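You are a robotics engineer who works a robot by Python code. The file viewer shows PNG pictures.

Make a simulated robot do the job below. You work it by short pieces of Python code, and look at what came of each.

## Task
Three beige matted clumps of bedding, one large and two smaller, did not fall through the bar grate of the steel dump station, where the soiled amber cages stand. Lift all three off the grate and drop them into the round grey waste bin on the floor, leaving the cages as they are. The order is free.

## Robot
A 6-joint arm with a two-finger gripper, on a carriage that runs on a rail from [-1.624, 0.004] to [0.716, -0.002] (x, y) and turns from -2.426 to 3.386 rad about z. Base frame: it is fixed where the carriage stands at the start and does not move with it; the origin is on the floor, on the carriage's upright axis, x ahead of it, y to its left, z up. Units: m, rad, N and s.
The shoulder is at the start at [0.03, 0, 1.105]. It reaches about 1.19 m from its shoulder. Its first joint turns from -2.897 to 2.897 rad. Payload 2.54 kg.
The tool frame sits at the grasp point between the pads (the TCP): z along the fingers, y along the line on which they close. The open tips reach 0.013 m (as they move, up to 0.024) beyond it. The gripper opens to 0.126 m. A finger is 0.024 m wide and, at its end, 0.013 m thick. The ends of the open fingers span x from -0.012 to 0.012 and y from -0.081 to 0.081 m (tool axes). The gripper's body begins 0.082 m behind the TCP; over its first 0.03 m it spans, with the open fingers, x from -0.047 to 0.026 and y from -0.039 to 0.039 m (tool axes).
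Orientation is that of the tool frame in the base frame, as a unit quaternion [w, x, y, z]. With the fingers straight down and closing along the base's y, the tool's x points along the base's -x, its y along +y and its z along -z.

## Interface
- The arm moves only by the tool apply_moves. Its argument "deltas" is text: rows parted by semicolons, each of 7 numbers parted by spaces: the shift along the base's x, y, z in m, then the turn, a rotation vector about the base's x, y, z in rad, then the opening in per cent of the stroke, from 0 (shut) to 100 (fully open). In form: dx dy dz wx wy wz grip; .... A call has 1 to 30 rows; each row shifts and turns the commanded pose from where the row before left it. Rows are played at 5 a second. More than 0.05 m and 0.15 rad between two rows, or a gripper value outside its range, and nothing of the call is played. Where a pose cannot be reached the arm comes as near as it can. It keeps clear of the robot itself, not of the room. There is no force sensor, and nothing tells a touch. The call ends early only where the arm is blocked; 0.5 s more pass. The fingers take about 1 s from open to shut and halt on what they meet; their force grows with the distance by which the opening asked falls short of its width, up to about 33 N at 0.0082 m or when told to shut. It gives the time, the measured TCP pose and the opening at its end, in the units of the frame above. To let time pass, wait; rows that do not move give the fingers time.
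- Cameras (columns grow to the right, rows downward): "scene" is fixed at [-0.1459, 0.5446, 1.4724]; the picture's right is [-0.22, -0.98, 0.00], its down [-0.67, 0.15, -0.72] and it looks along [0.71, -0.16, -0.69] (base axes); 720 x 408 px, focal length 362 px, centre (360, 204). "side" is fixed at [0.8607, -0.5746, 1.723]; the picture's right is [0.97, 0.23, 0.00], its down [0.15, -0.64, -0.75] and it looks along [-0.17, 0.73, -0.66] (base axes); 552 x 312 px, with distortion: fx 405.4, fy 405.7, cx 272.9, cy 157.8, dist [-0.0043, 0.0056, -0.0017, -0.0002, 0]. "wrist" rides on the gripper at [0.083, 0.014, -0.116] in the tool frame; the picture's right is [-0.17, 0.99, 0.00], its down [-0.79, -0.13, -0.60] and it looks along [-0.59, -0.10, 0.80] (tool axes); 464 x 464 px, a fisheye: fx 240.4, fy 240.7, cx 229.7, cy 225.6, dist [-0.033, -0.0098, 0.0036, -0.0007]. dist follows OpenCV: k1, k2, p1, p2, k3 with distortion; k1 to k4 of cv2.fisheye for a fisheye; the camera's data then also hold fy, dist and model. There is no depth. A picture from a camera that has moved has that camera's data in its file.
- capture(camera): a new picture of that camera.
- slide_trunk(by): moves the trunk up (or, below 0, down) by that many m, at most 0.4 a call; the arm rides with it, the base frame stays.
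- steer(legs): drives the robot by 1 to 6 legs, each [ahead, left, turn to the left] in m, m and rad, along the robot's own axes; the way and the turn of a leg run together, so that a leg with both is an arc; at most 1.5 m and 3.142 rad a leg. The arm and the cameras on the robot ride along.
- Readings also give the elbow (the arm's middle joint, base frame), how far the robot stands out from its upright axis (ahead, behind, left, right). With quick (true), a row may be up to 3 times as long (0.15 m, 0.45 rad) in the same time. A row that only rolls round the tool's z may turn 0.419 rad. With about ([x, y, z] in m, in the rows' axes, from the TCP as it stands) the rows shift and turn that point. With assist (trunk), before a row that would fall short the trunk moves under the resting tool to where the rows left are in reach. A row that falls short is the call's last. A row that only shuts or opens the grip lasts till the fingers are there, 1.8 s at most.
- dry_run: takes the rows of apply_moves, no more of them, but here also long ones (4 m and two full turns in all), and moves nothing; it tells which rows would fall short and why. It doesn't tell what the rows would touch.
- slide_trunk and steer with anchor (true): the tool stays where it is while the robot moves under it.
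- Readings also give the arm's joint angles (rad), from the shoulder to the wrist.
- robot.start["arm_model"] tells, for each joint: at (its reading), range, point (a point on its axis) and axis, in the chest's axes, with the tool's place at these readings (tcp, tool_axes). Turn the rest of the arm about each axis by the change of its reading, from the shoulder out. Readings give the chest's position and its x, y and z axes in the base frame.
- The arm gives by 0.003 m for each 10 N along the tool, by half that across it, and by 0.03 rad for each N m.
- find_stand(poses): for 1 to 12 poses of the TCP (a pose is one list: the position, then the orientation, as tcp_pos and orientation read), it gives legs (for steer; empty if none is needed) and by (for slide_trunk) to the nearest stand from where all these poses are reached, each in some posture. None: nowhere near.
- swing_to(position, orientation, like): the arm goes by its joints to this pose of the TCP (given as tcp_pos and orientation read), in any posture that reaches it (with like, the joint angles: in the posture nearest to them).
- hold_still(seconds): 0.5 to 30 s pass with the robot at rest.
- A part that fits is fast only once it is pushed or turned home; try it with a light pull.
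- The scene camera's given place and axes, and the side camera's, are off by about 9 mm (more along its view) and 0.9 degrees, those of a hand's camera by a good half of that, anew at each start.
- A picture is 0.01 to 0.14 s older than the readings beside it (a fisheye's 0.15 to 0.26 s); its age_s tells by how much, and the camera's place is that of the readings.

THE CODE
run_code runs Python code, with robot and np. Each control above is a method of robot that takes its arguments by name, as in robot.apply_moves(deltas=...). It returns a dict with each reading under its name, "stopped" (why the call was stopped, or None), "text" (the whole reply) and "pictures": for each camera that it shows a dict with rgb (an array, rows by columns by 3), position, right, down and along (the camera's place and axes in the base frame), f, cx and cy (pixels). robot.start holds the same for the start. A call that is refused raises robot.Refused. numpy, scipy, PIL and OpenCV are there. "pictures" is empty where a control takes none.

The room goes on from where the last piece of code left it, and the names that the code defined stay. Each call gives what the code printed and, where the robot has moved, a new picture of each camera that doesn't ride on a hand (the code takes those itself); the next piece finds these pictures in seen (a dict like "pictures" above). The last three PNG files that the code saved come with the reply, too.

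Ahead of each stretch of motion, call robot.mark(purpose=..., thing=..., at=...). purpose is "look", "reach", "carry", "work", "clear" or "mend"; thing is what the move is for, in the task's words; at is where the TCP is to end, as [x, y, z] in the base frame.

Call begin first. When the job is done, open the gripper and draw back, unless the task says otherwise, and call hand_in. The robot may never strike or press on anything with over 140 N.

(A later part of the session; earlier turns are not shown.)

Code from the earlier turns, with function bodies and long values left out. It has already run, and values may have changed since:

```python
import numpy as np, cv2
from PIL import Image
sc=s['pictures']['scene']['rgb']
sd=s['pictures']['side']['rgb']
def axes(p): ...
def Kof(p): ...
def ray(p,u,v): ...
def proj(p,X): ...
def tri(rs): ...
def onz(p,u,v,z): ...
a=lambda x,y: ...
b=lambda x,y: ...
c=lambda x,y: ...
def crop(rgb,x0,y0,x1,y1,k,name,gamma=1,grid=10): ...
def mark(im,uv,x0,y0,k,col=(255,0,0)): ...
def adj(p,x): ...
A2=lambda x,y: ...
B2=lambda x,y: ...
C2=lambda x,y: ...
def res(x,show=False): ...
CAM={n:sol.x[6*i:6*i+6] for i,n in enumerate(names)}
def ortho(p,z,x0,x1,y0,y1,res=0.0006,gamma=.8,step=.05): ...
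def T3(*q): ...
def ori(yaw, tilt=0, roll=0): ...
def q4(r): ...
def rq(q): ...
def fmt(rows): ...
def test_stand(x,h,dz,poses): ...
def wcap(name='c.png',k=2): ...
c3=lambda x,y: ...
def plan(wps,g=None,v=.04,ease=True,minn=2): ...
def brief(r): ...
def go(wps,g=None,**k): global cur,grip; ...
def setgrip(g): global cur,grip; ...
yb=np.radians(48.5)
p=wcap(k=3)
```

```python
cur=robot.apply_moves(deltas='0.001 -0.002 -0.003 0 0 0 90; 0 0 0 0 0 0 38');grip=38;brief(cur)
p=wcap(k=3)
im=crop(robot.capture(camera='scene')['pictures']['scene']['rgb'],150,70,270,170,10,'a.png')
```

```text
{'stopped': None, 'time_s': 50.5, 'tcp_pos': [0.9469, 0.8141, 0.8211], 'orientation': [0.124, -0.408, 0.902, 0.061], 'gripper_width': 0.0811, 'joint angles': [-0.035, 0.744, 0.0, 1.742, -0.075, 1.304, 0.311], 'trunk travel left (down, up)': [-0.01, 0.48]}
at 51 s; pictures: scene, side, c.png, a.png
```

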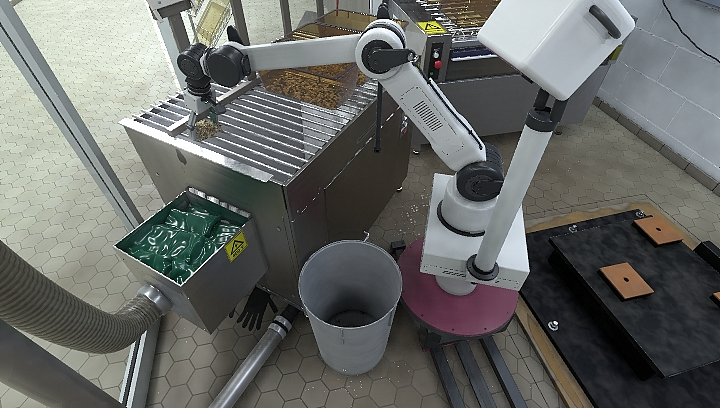

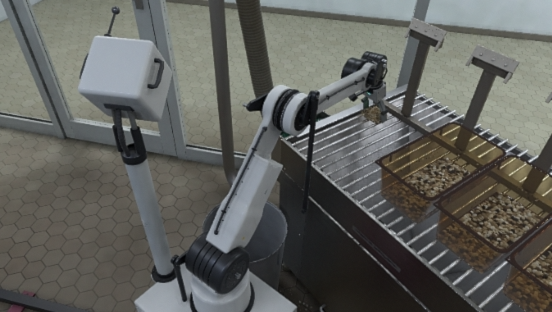

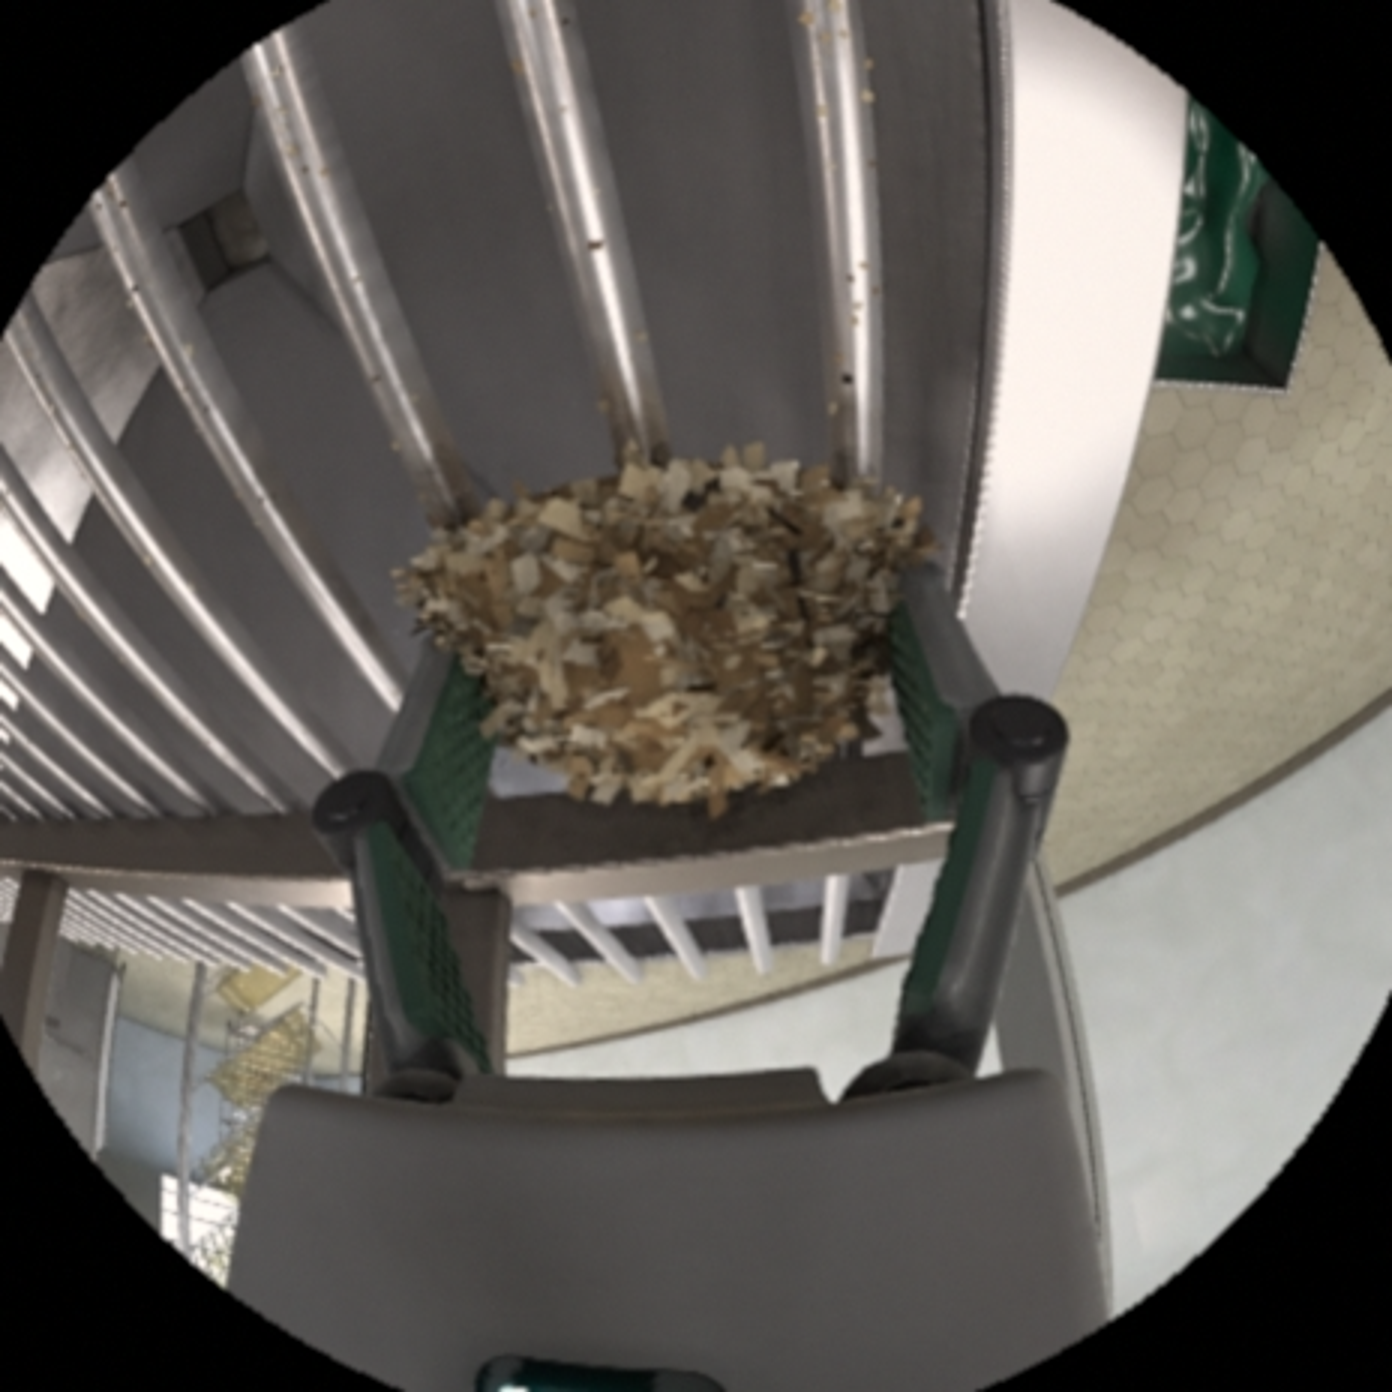

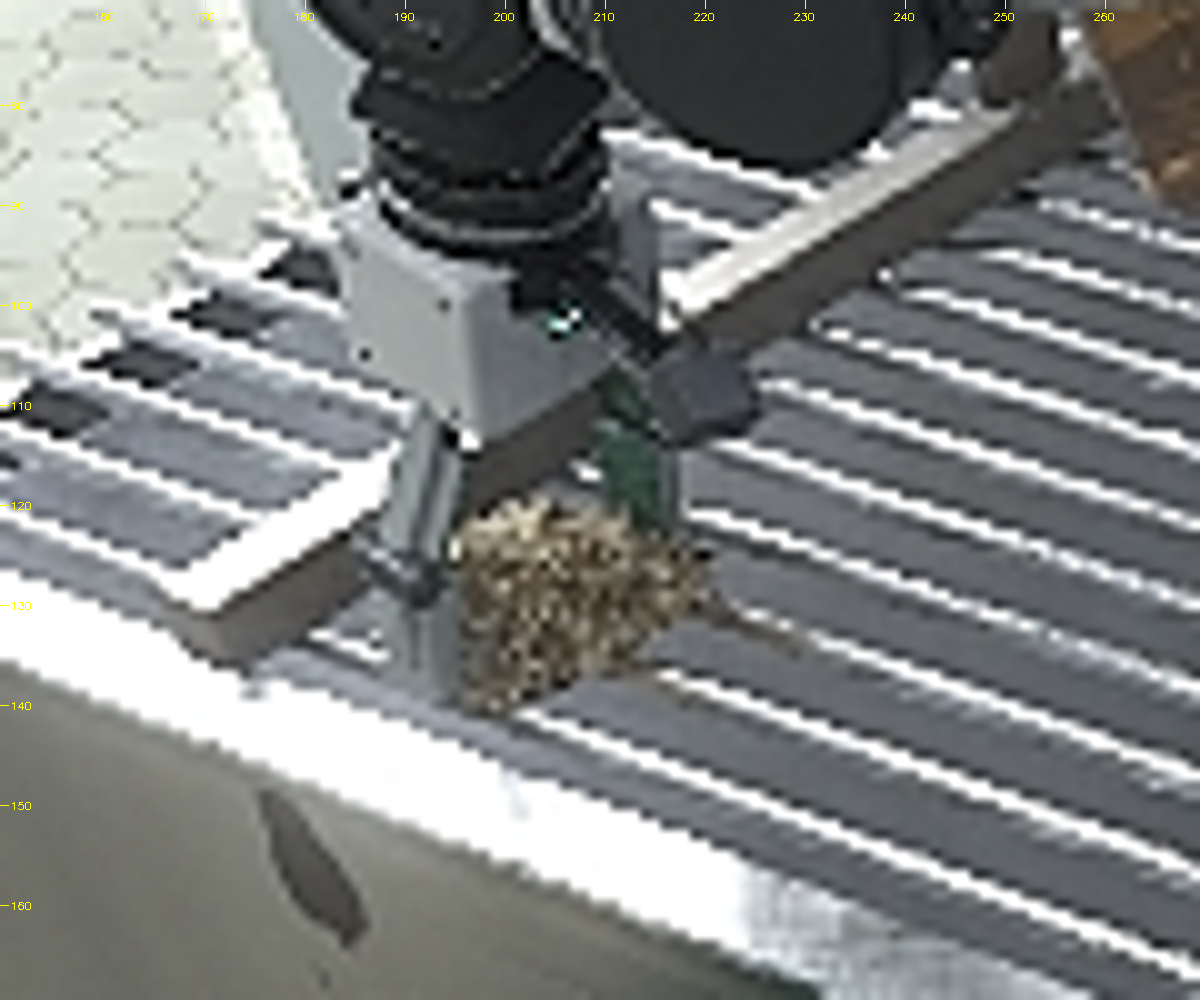

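```python
r=robot.capture(camera='wrist');print(r.get('gripper_width'),r.get('tcp_pos'))
robot.mark(purpose='mend',thing='far smaller clump of bedding: free the fingertips from the grate bars and close',at=[.947,.814,.826])
cur=robot.apply_moves(deltas='0 0 0 0 0 0 69; 0 0 0.0045 0 0 0 69; 0 0 0 0 0 0 69; 0 0 0 0 0 0 38');grip=38;brief(cur)
p=wcap(k=3)
im=crop(robot.capture(camera='scene')['pictures']['scene']['rgb'],150,70,270,170,10,'a.png')
```

```text
None None
{'stopped': None, 'time_s': 53.0, 'tcp_pos': [0.9499, 0.8134, 0.8251], 'orientation': [0.122, -0.409, 0.903, 0.057], 'gripper_width': 0.0469, 'joint angles': [-0.033, 0.744, 0.0, 1.731, -0.077, 1.311, 0.307], 'trunk travel left (down, up)': [-0.01, 0.48]}
at 53 s; pictures: scene, side, c.png, a.png
```

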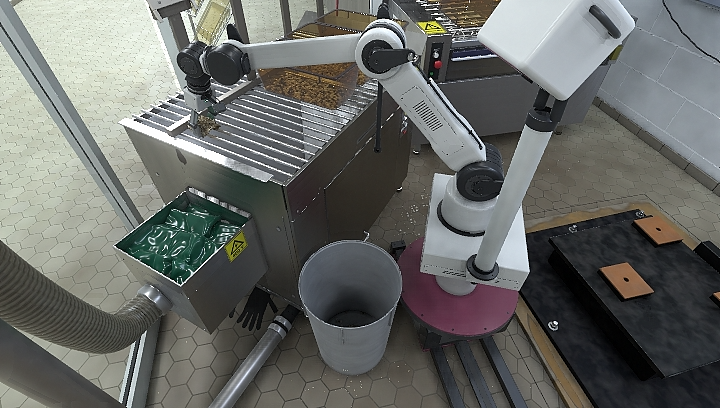

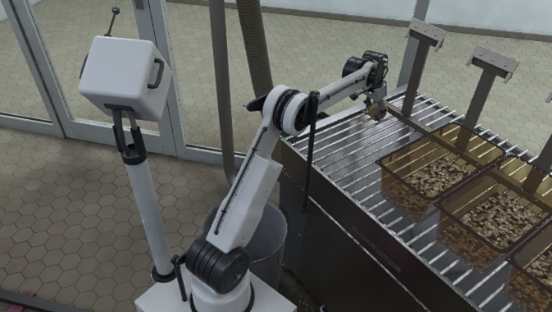

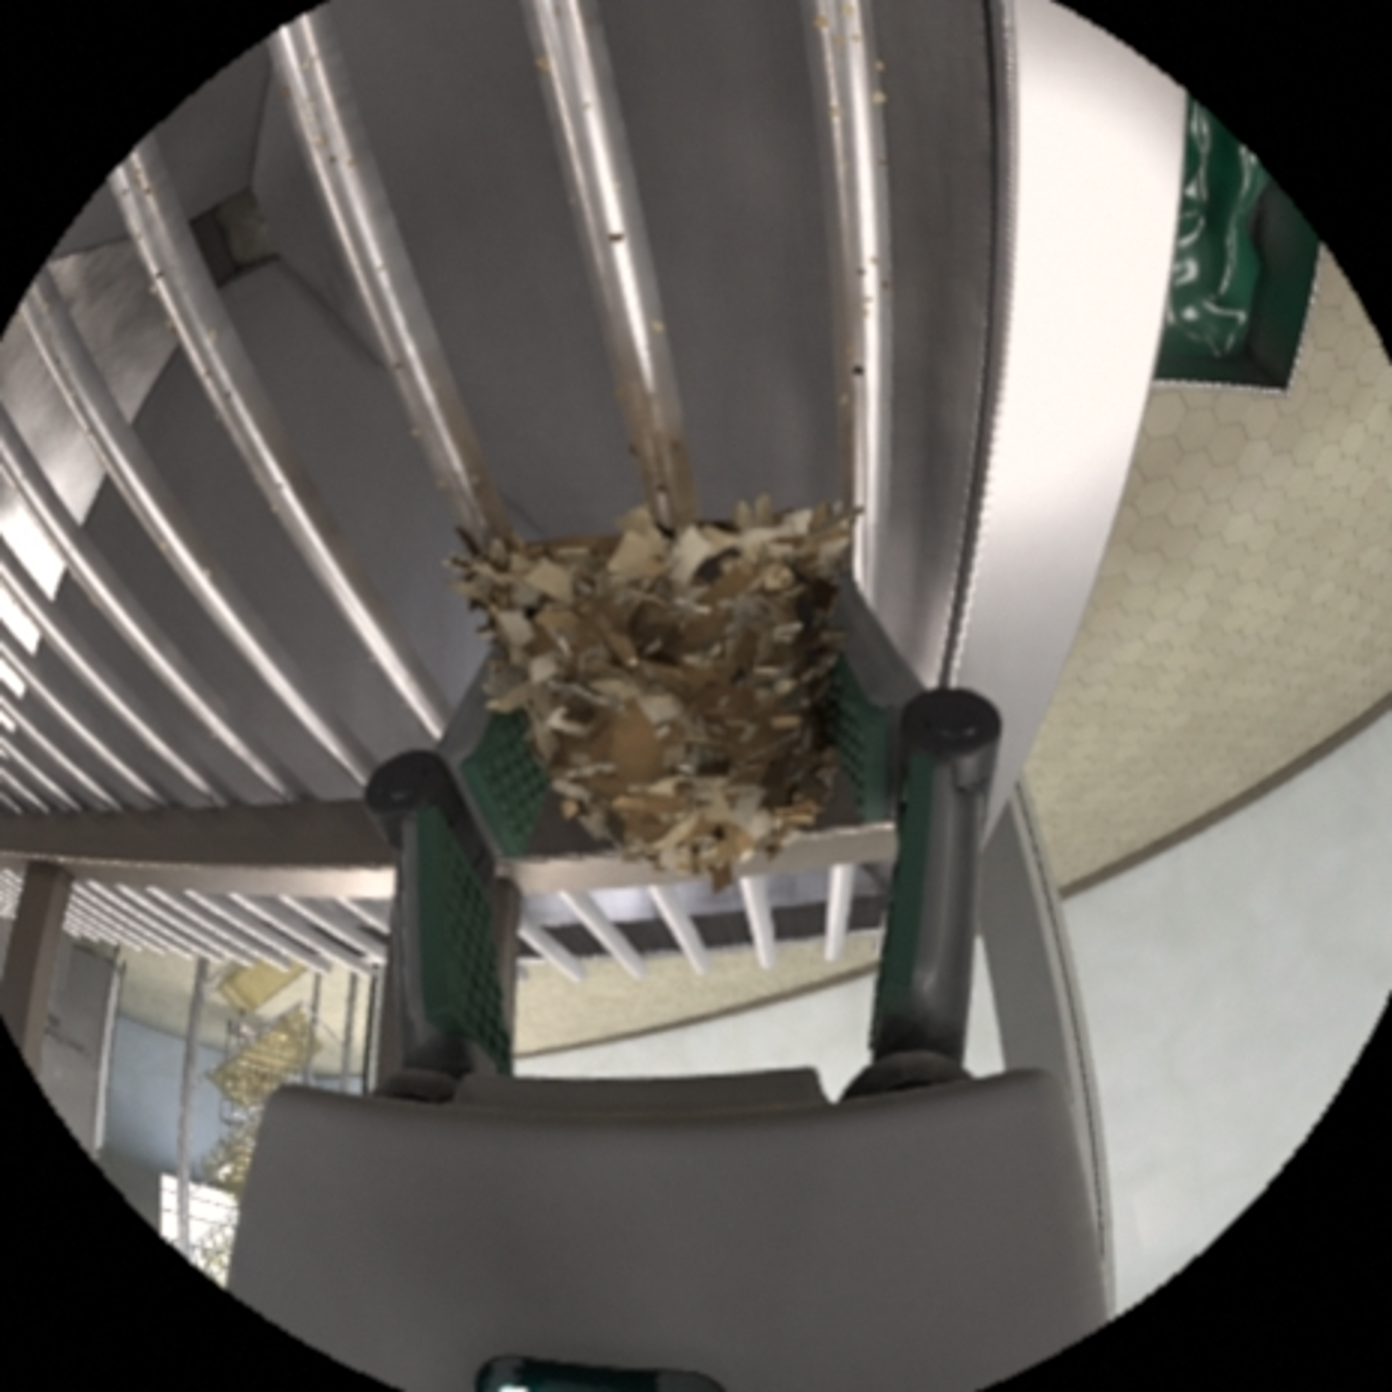

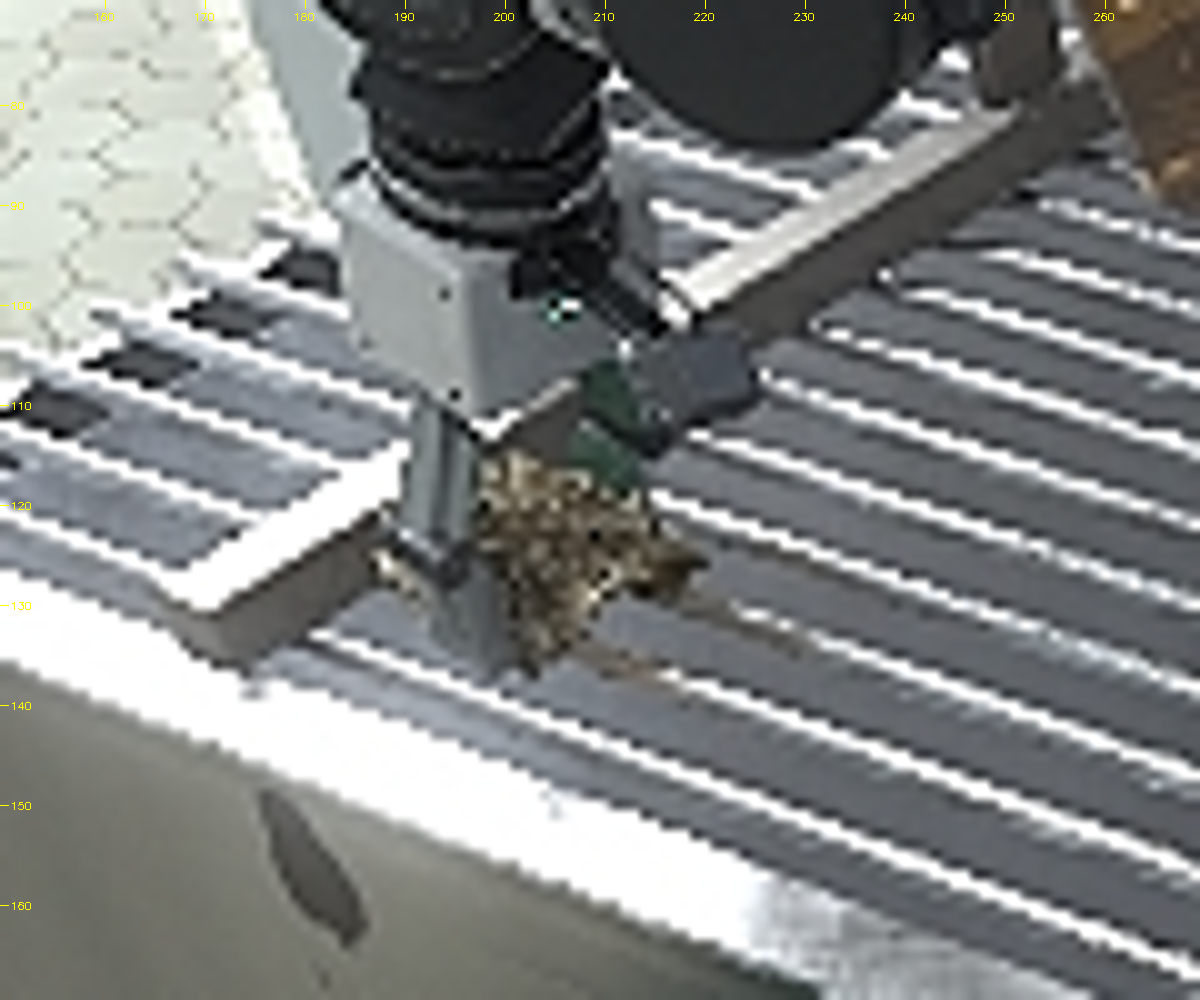

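```python
robot.mark(purpose='carry',thing='far smaller clump of bedding, to the grey waste bin',at=[.524,.429,.565])
go([([.930,.792,.89],ori(yb,.27))],g=30,v=.025)
p=wcap(k=2)
im=crop(robot.capture(camera='scene')['pictures']['scene']['rgb'],150,60,270,170,8,'a.png')
```

```text
{'stopped': None, 'time_s': 54.6, 'tcp_pos': [0.93, 0.7941, 0.8904], 'orientation': [0.126, -0.405, 0.904, 0.054], 'gripper_width': 0.0351, 'joint angles': [-0.049, 0.654, 0.0, 1.637, -0.093, 1.312, 0.333], 'trunk travel left (down, up)': [-0.01, 0.48]}
at 55 s; pictures: scene, side, c.png, a.png
```

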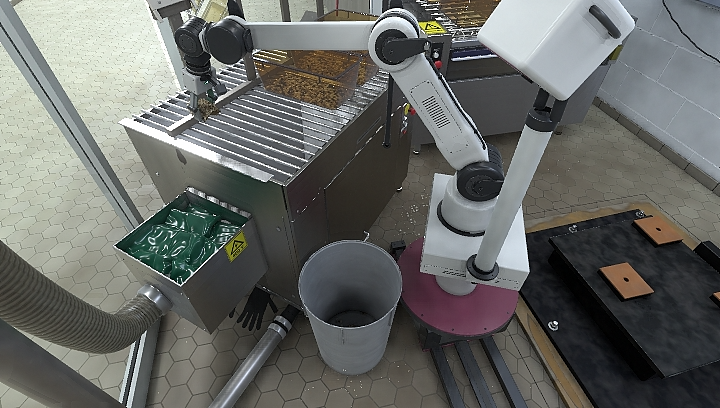

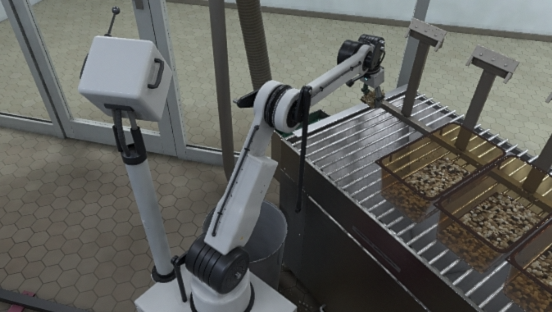

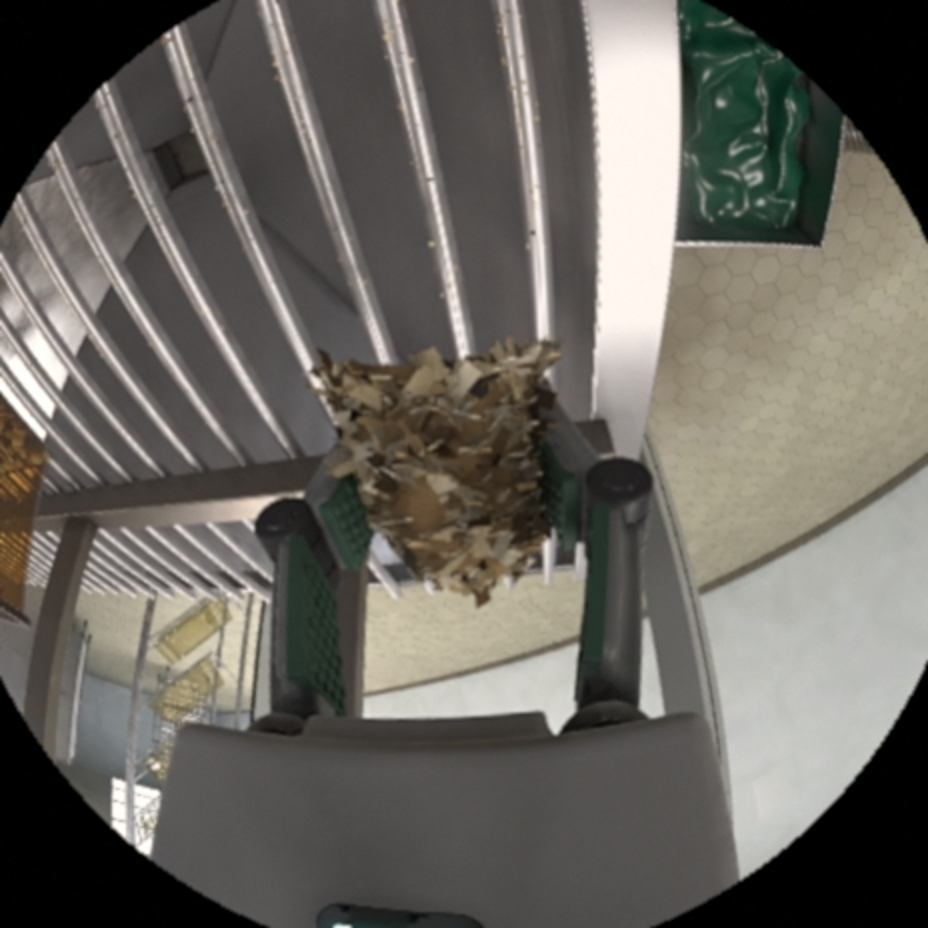

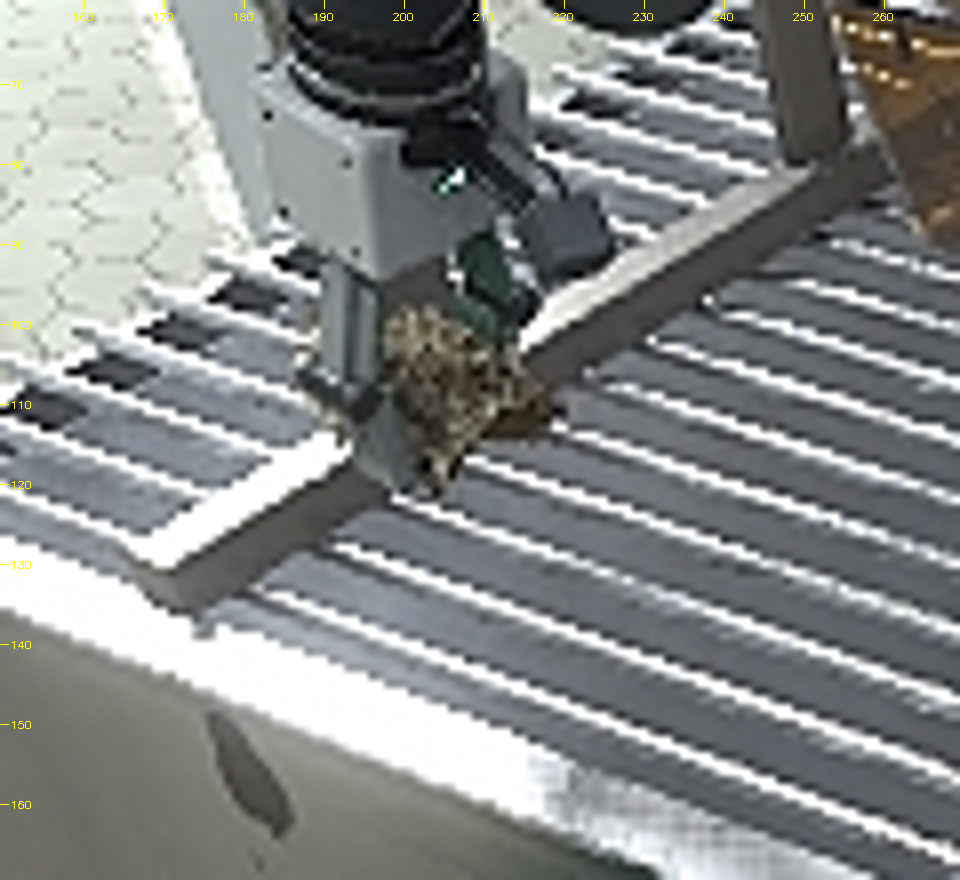

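```python
go([([.63,.515,.89],ori(yb,.11)),([.54,.44,.77],ori(yb,.04)),([.524,.429,.565],ori(yb))],v=.038)
p=wcap(k=2)
```

```text
{'stopped': None, 'time_s': 59.7, 'tcp_pos': [0.5247, 0.4265, 0.5661], 'orientation': [0.002, -0.409, 0.913, 0.002], 'gripper_width': 0.0351, 'joint angles': [-0.586, 0.426, 0.0, 2.854, -0.002, 1.567, 0.859], 'trunk travel left (down, up)': [-0.01, 0.48]}
at 60 s; pictures: scene, side, c.png
```

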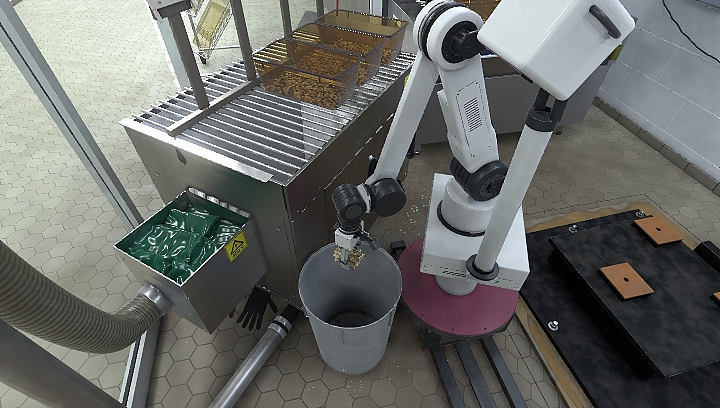

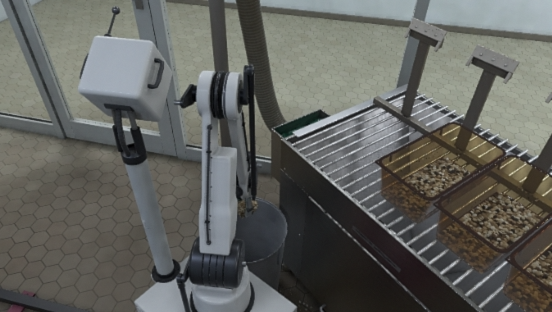

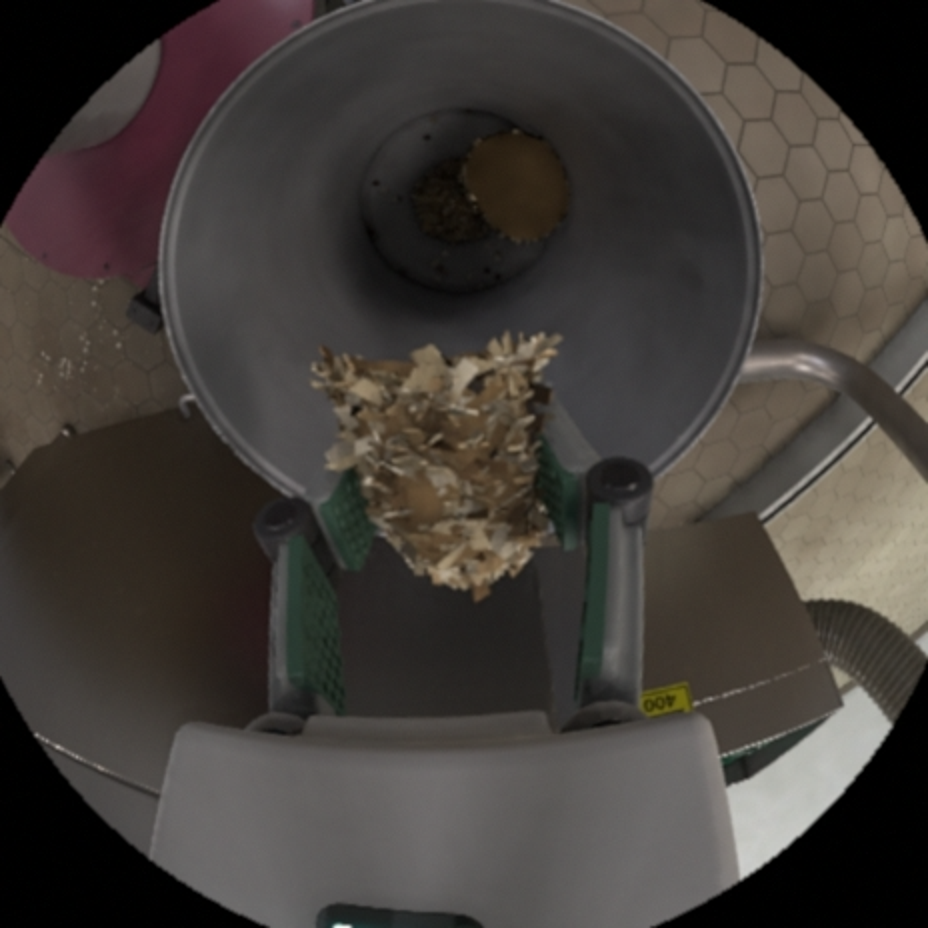

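```python
robot.mark(purpose='clear',thing='far smaller clump of bedding, let go into the grey waste bin',at=[.524,.427,.566])
setgrip(100)
p=wcap(k=2)
crop(p['rgb'],160,35,310,165,7,'a.png',.5,0)
```

```text
{'stopped': None, 'time_s': 60.8, 'tcp_pos': [0.5247, 0.4265, 0.5661], 'orientation': [0.002, -0.409, 0.913, 0.002], 'gripper_width': 0.1248, 'joint angles': [-0.586, 0.426, 0.0, 2.854, -0.002, 1.567, 0.859], 'trunk travel left (down, up)': [-0.01, 0.48]}
at 61 s; pictures: scene, side, c.png, a.png
```

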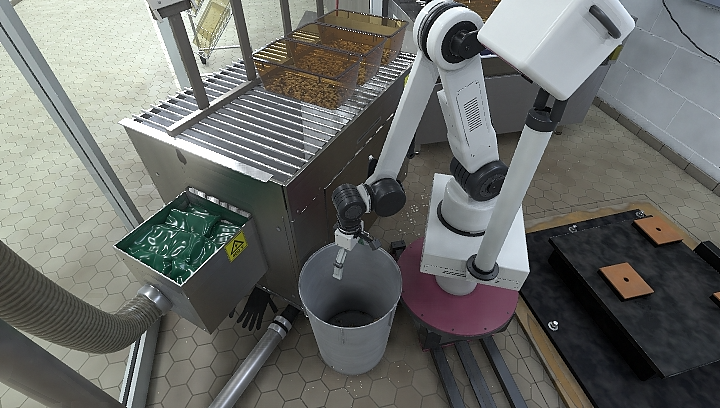

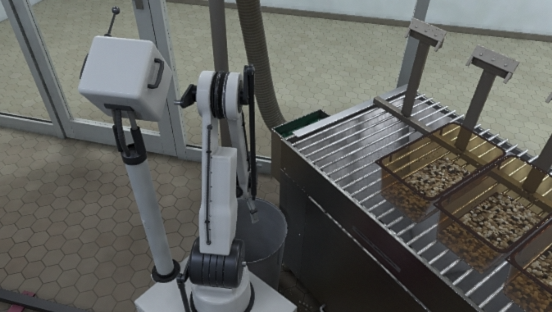

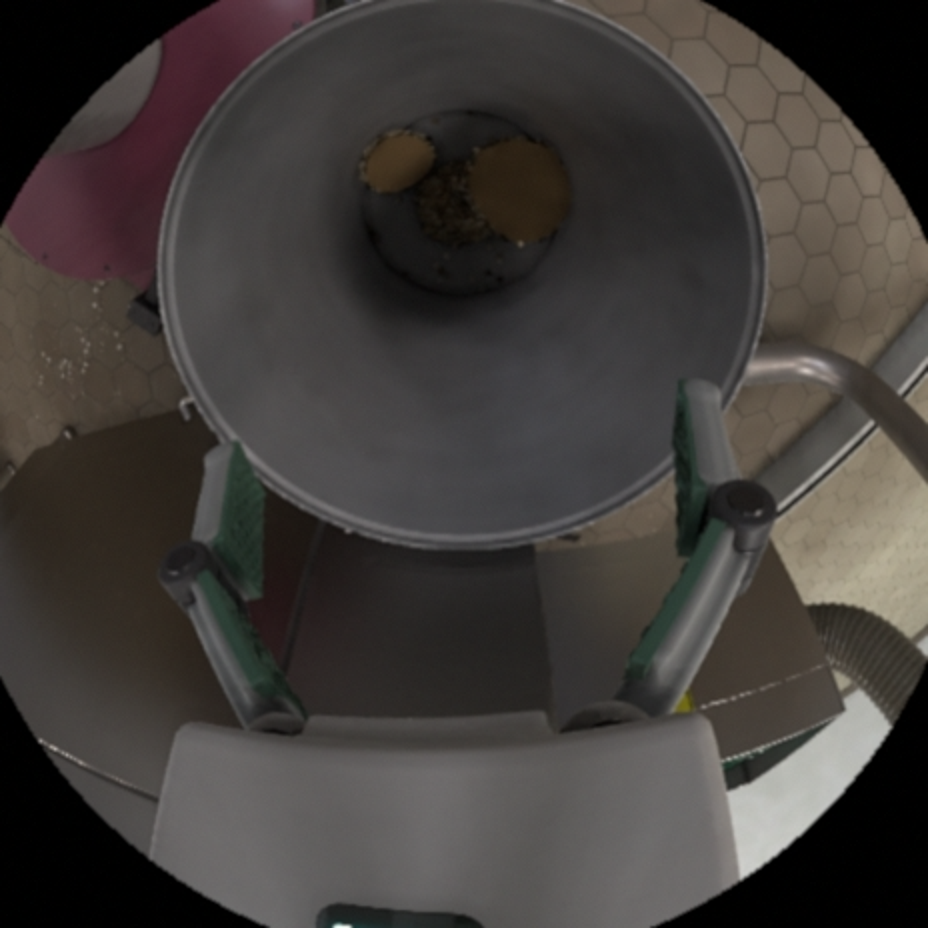

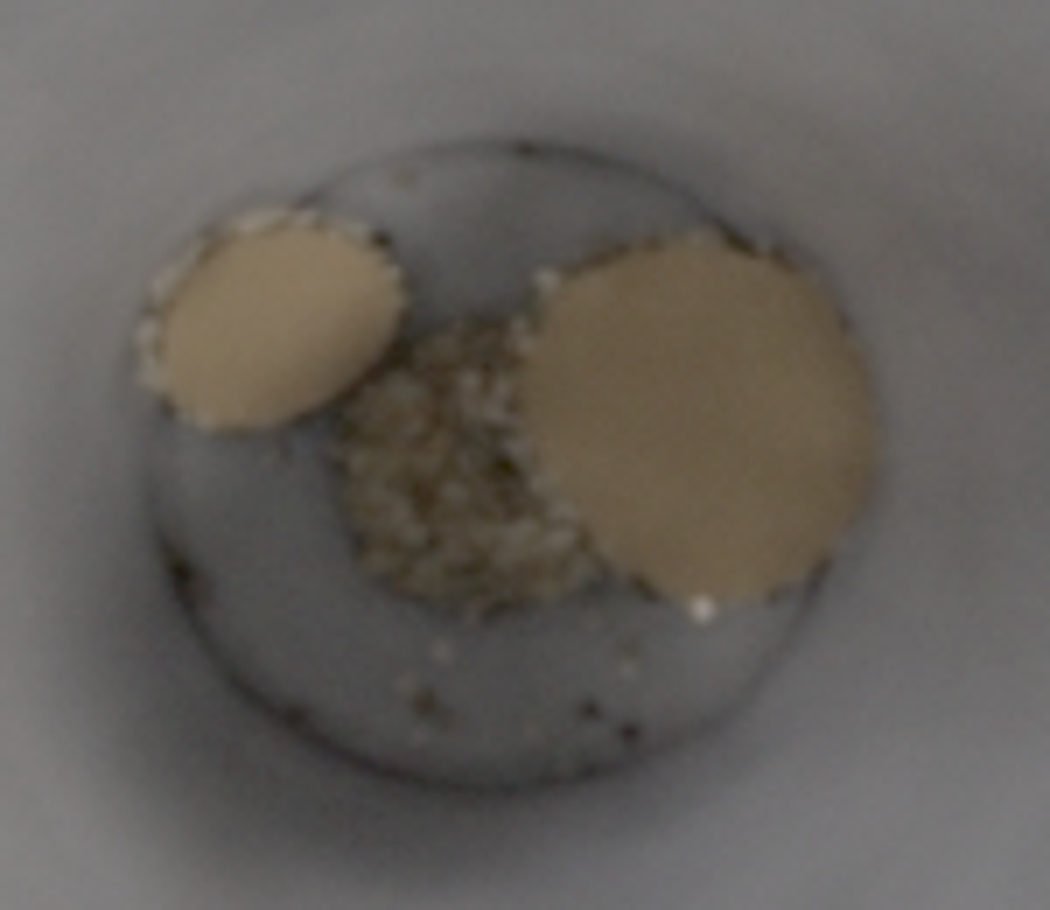

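```python
robot.mark(purpose='clear',thing='grey waste bin',at=[.524,.427,.80])
go([([.524,.427,.80],ori(yb))],v=.045)
p=wcap(k=2)
n1=robot.capture(camera='scene')['pictures']['scene']['rgb'];n2=robot.capture(camera='side')['pictures']['side']['rgb']
Image.fromarray(np.hstack([crop(sc,110,0,440,408,3,None,.8,0),crop(n1,110,0,440,408,3,None,.8,0)])).save('a.png')
Image.fromarray(np.hstack([crop(sd,260,60,552,312,3,None,.7,0),crop(n2,260,60,552,312,3,None,.7,0)])).save('b.png')
```

```text
{'stopped': None, 'time_s': 63.3, 'tcp_pos': [0.5226, 0.4272, 0.8029], 'orientation': [-0.003, -0.412, 0.911, -0.001], 'gripper_width': 0.1248, 'joint angles': [-0.583, -0.131, 0.0, 2.068, 0.005, 1.573, 0.846], 'trunk travel left (down, up)': [-0.01, 0.48]}
at 64 s; pictures: scene, side, c.png, a.png, b.png
```

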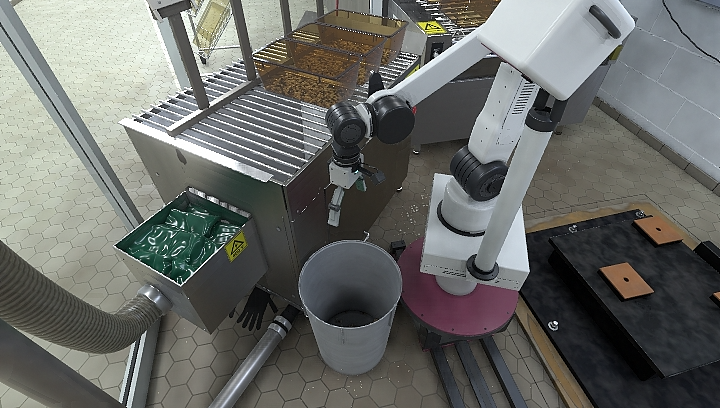

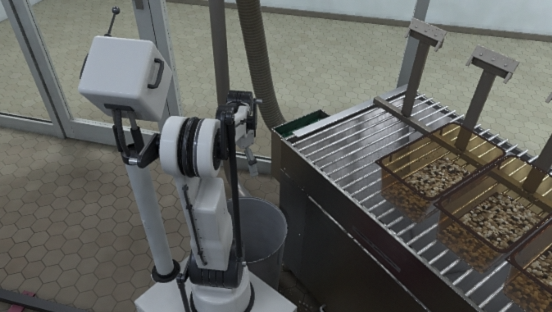

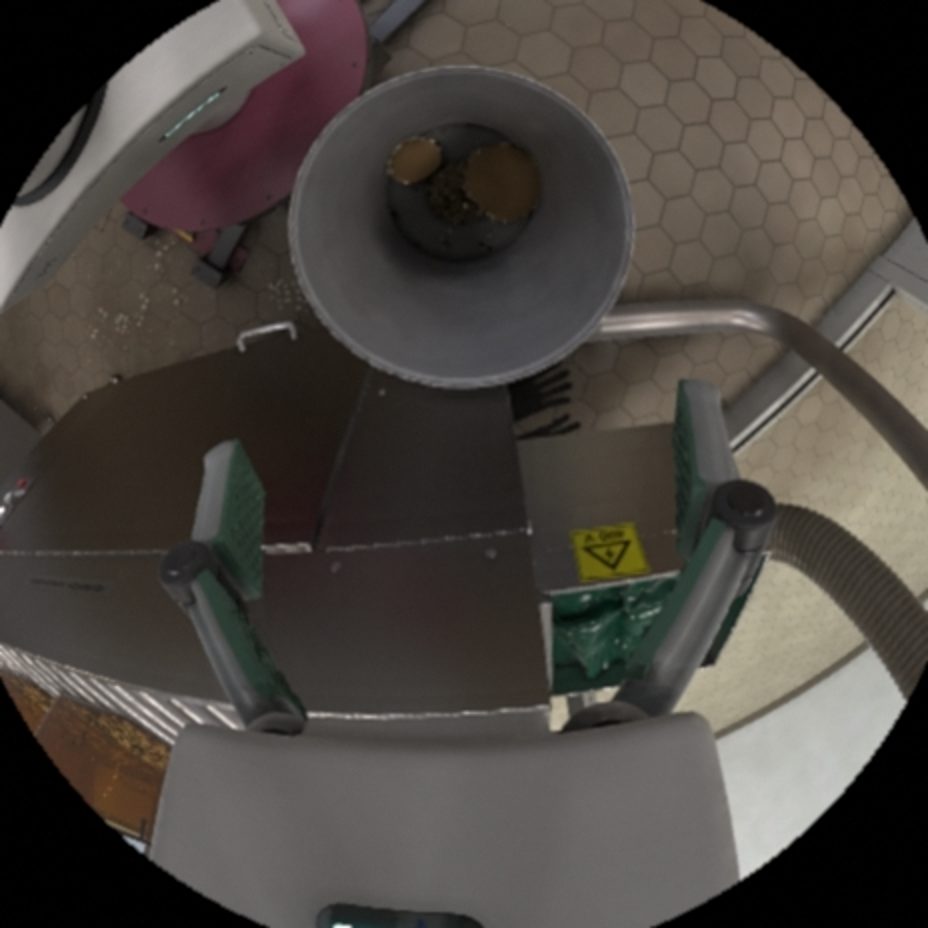

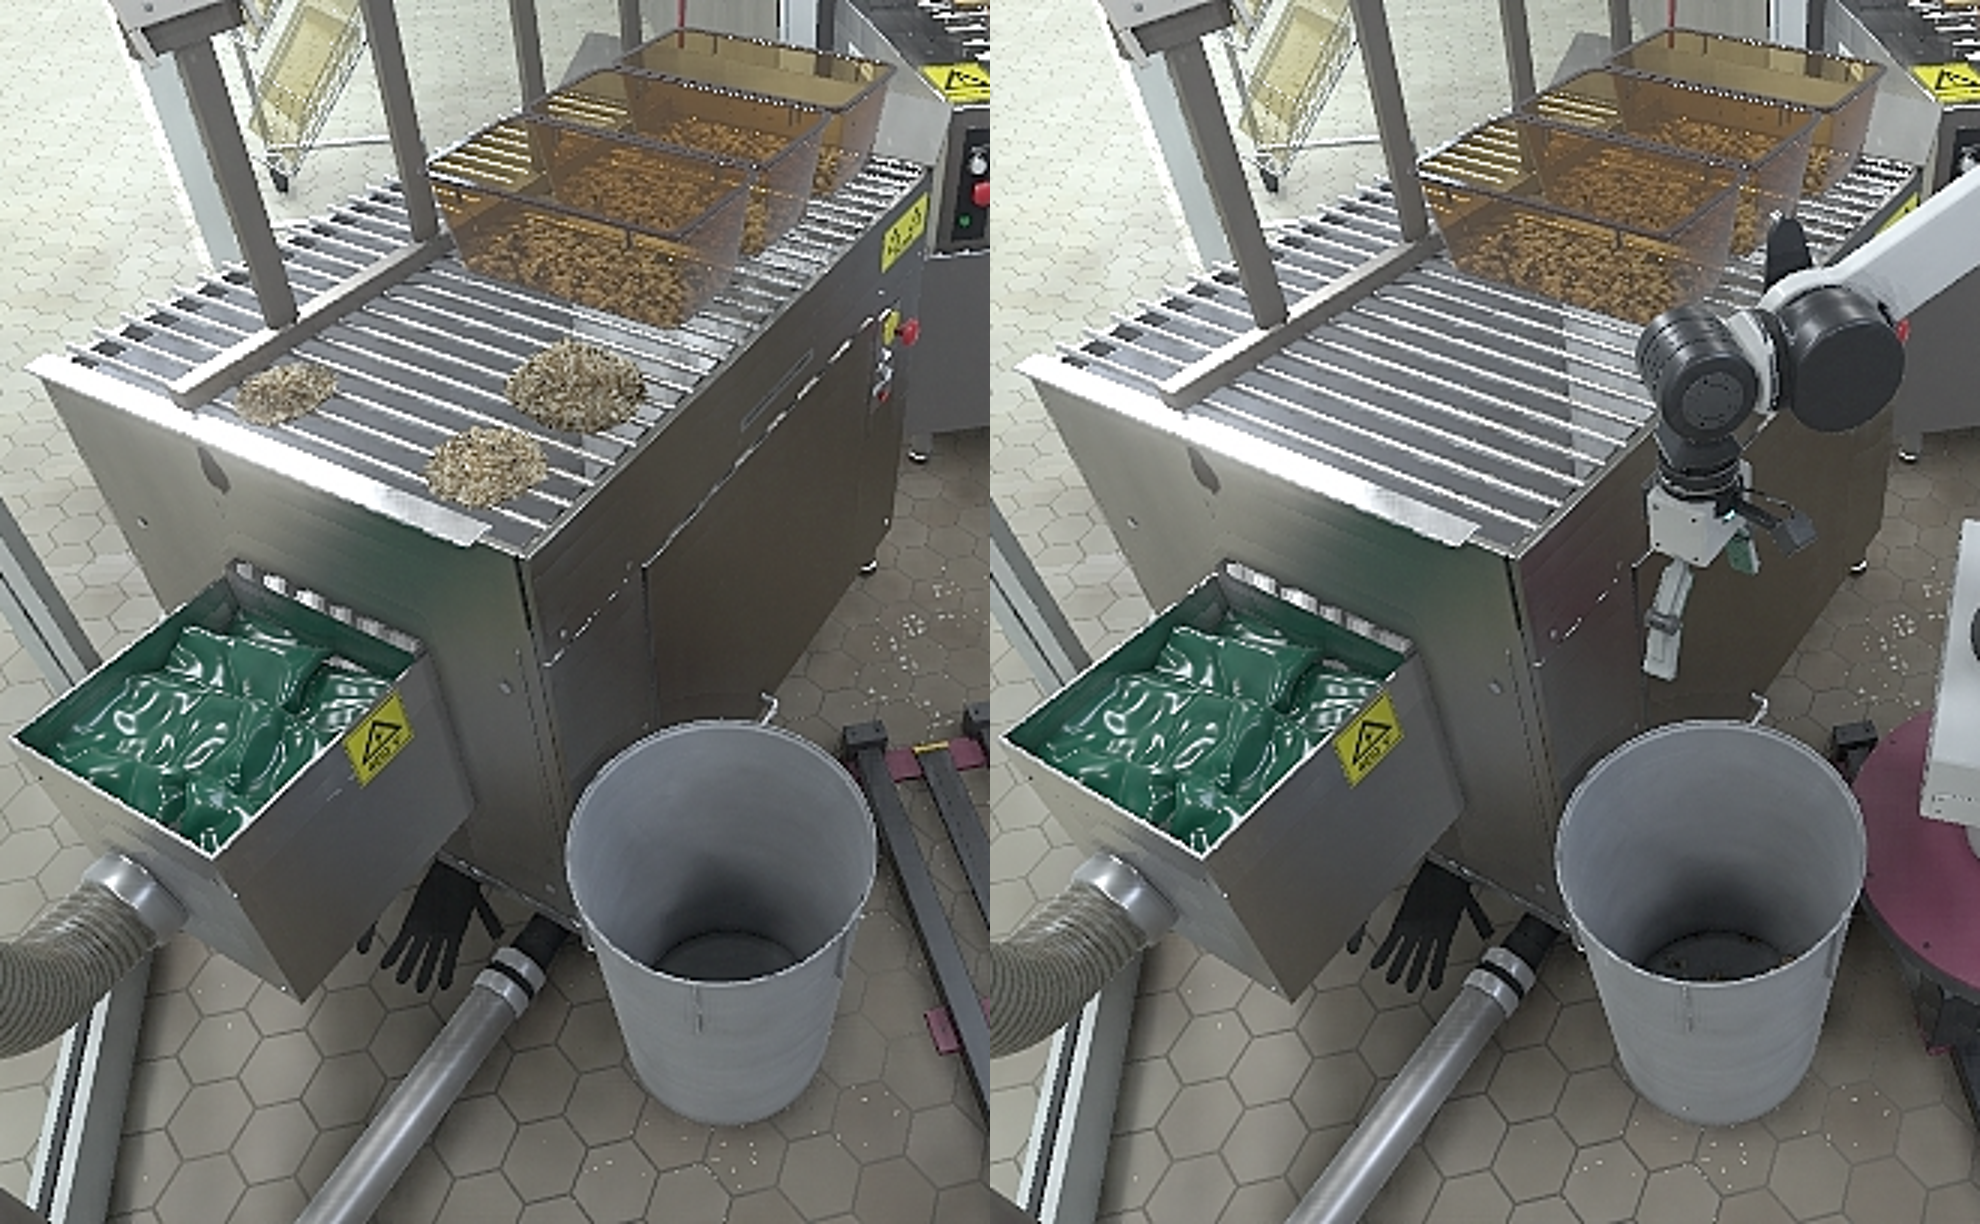

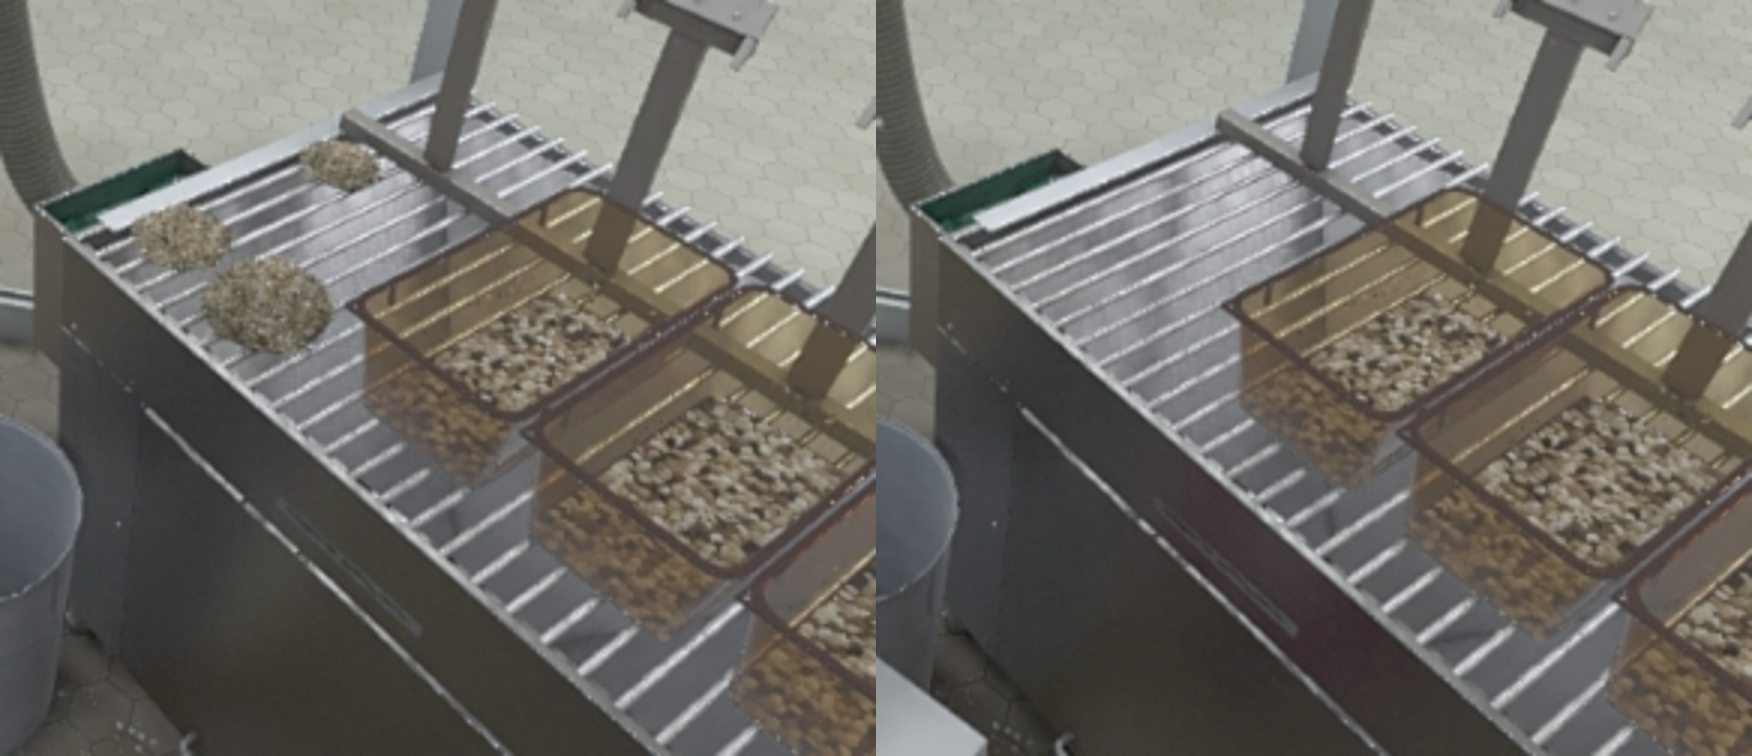

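Request:
hand_in()

```text
Handed in.
```

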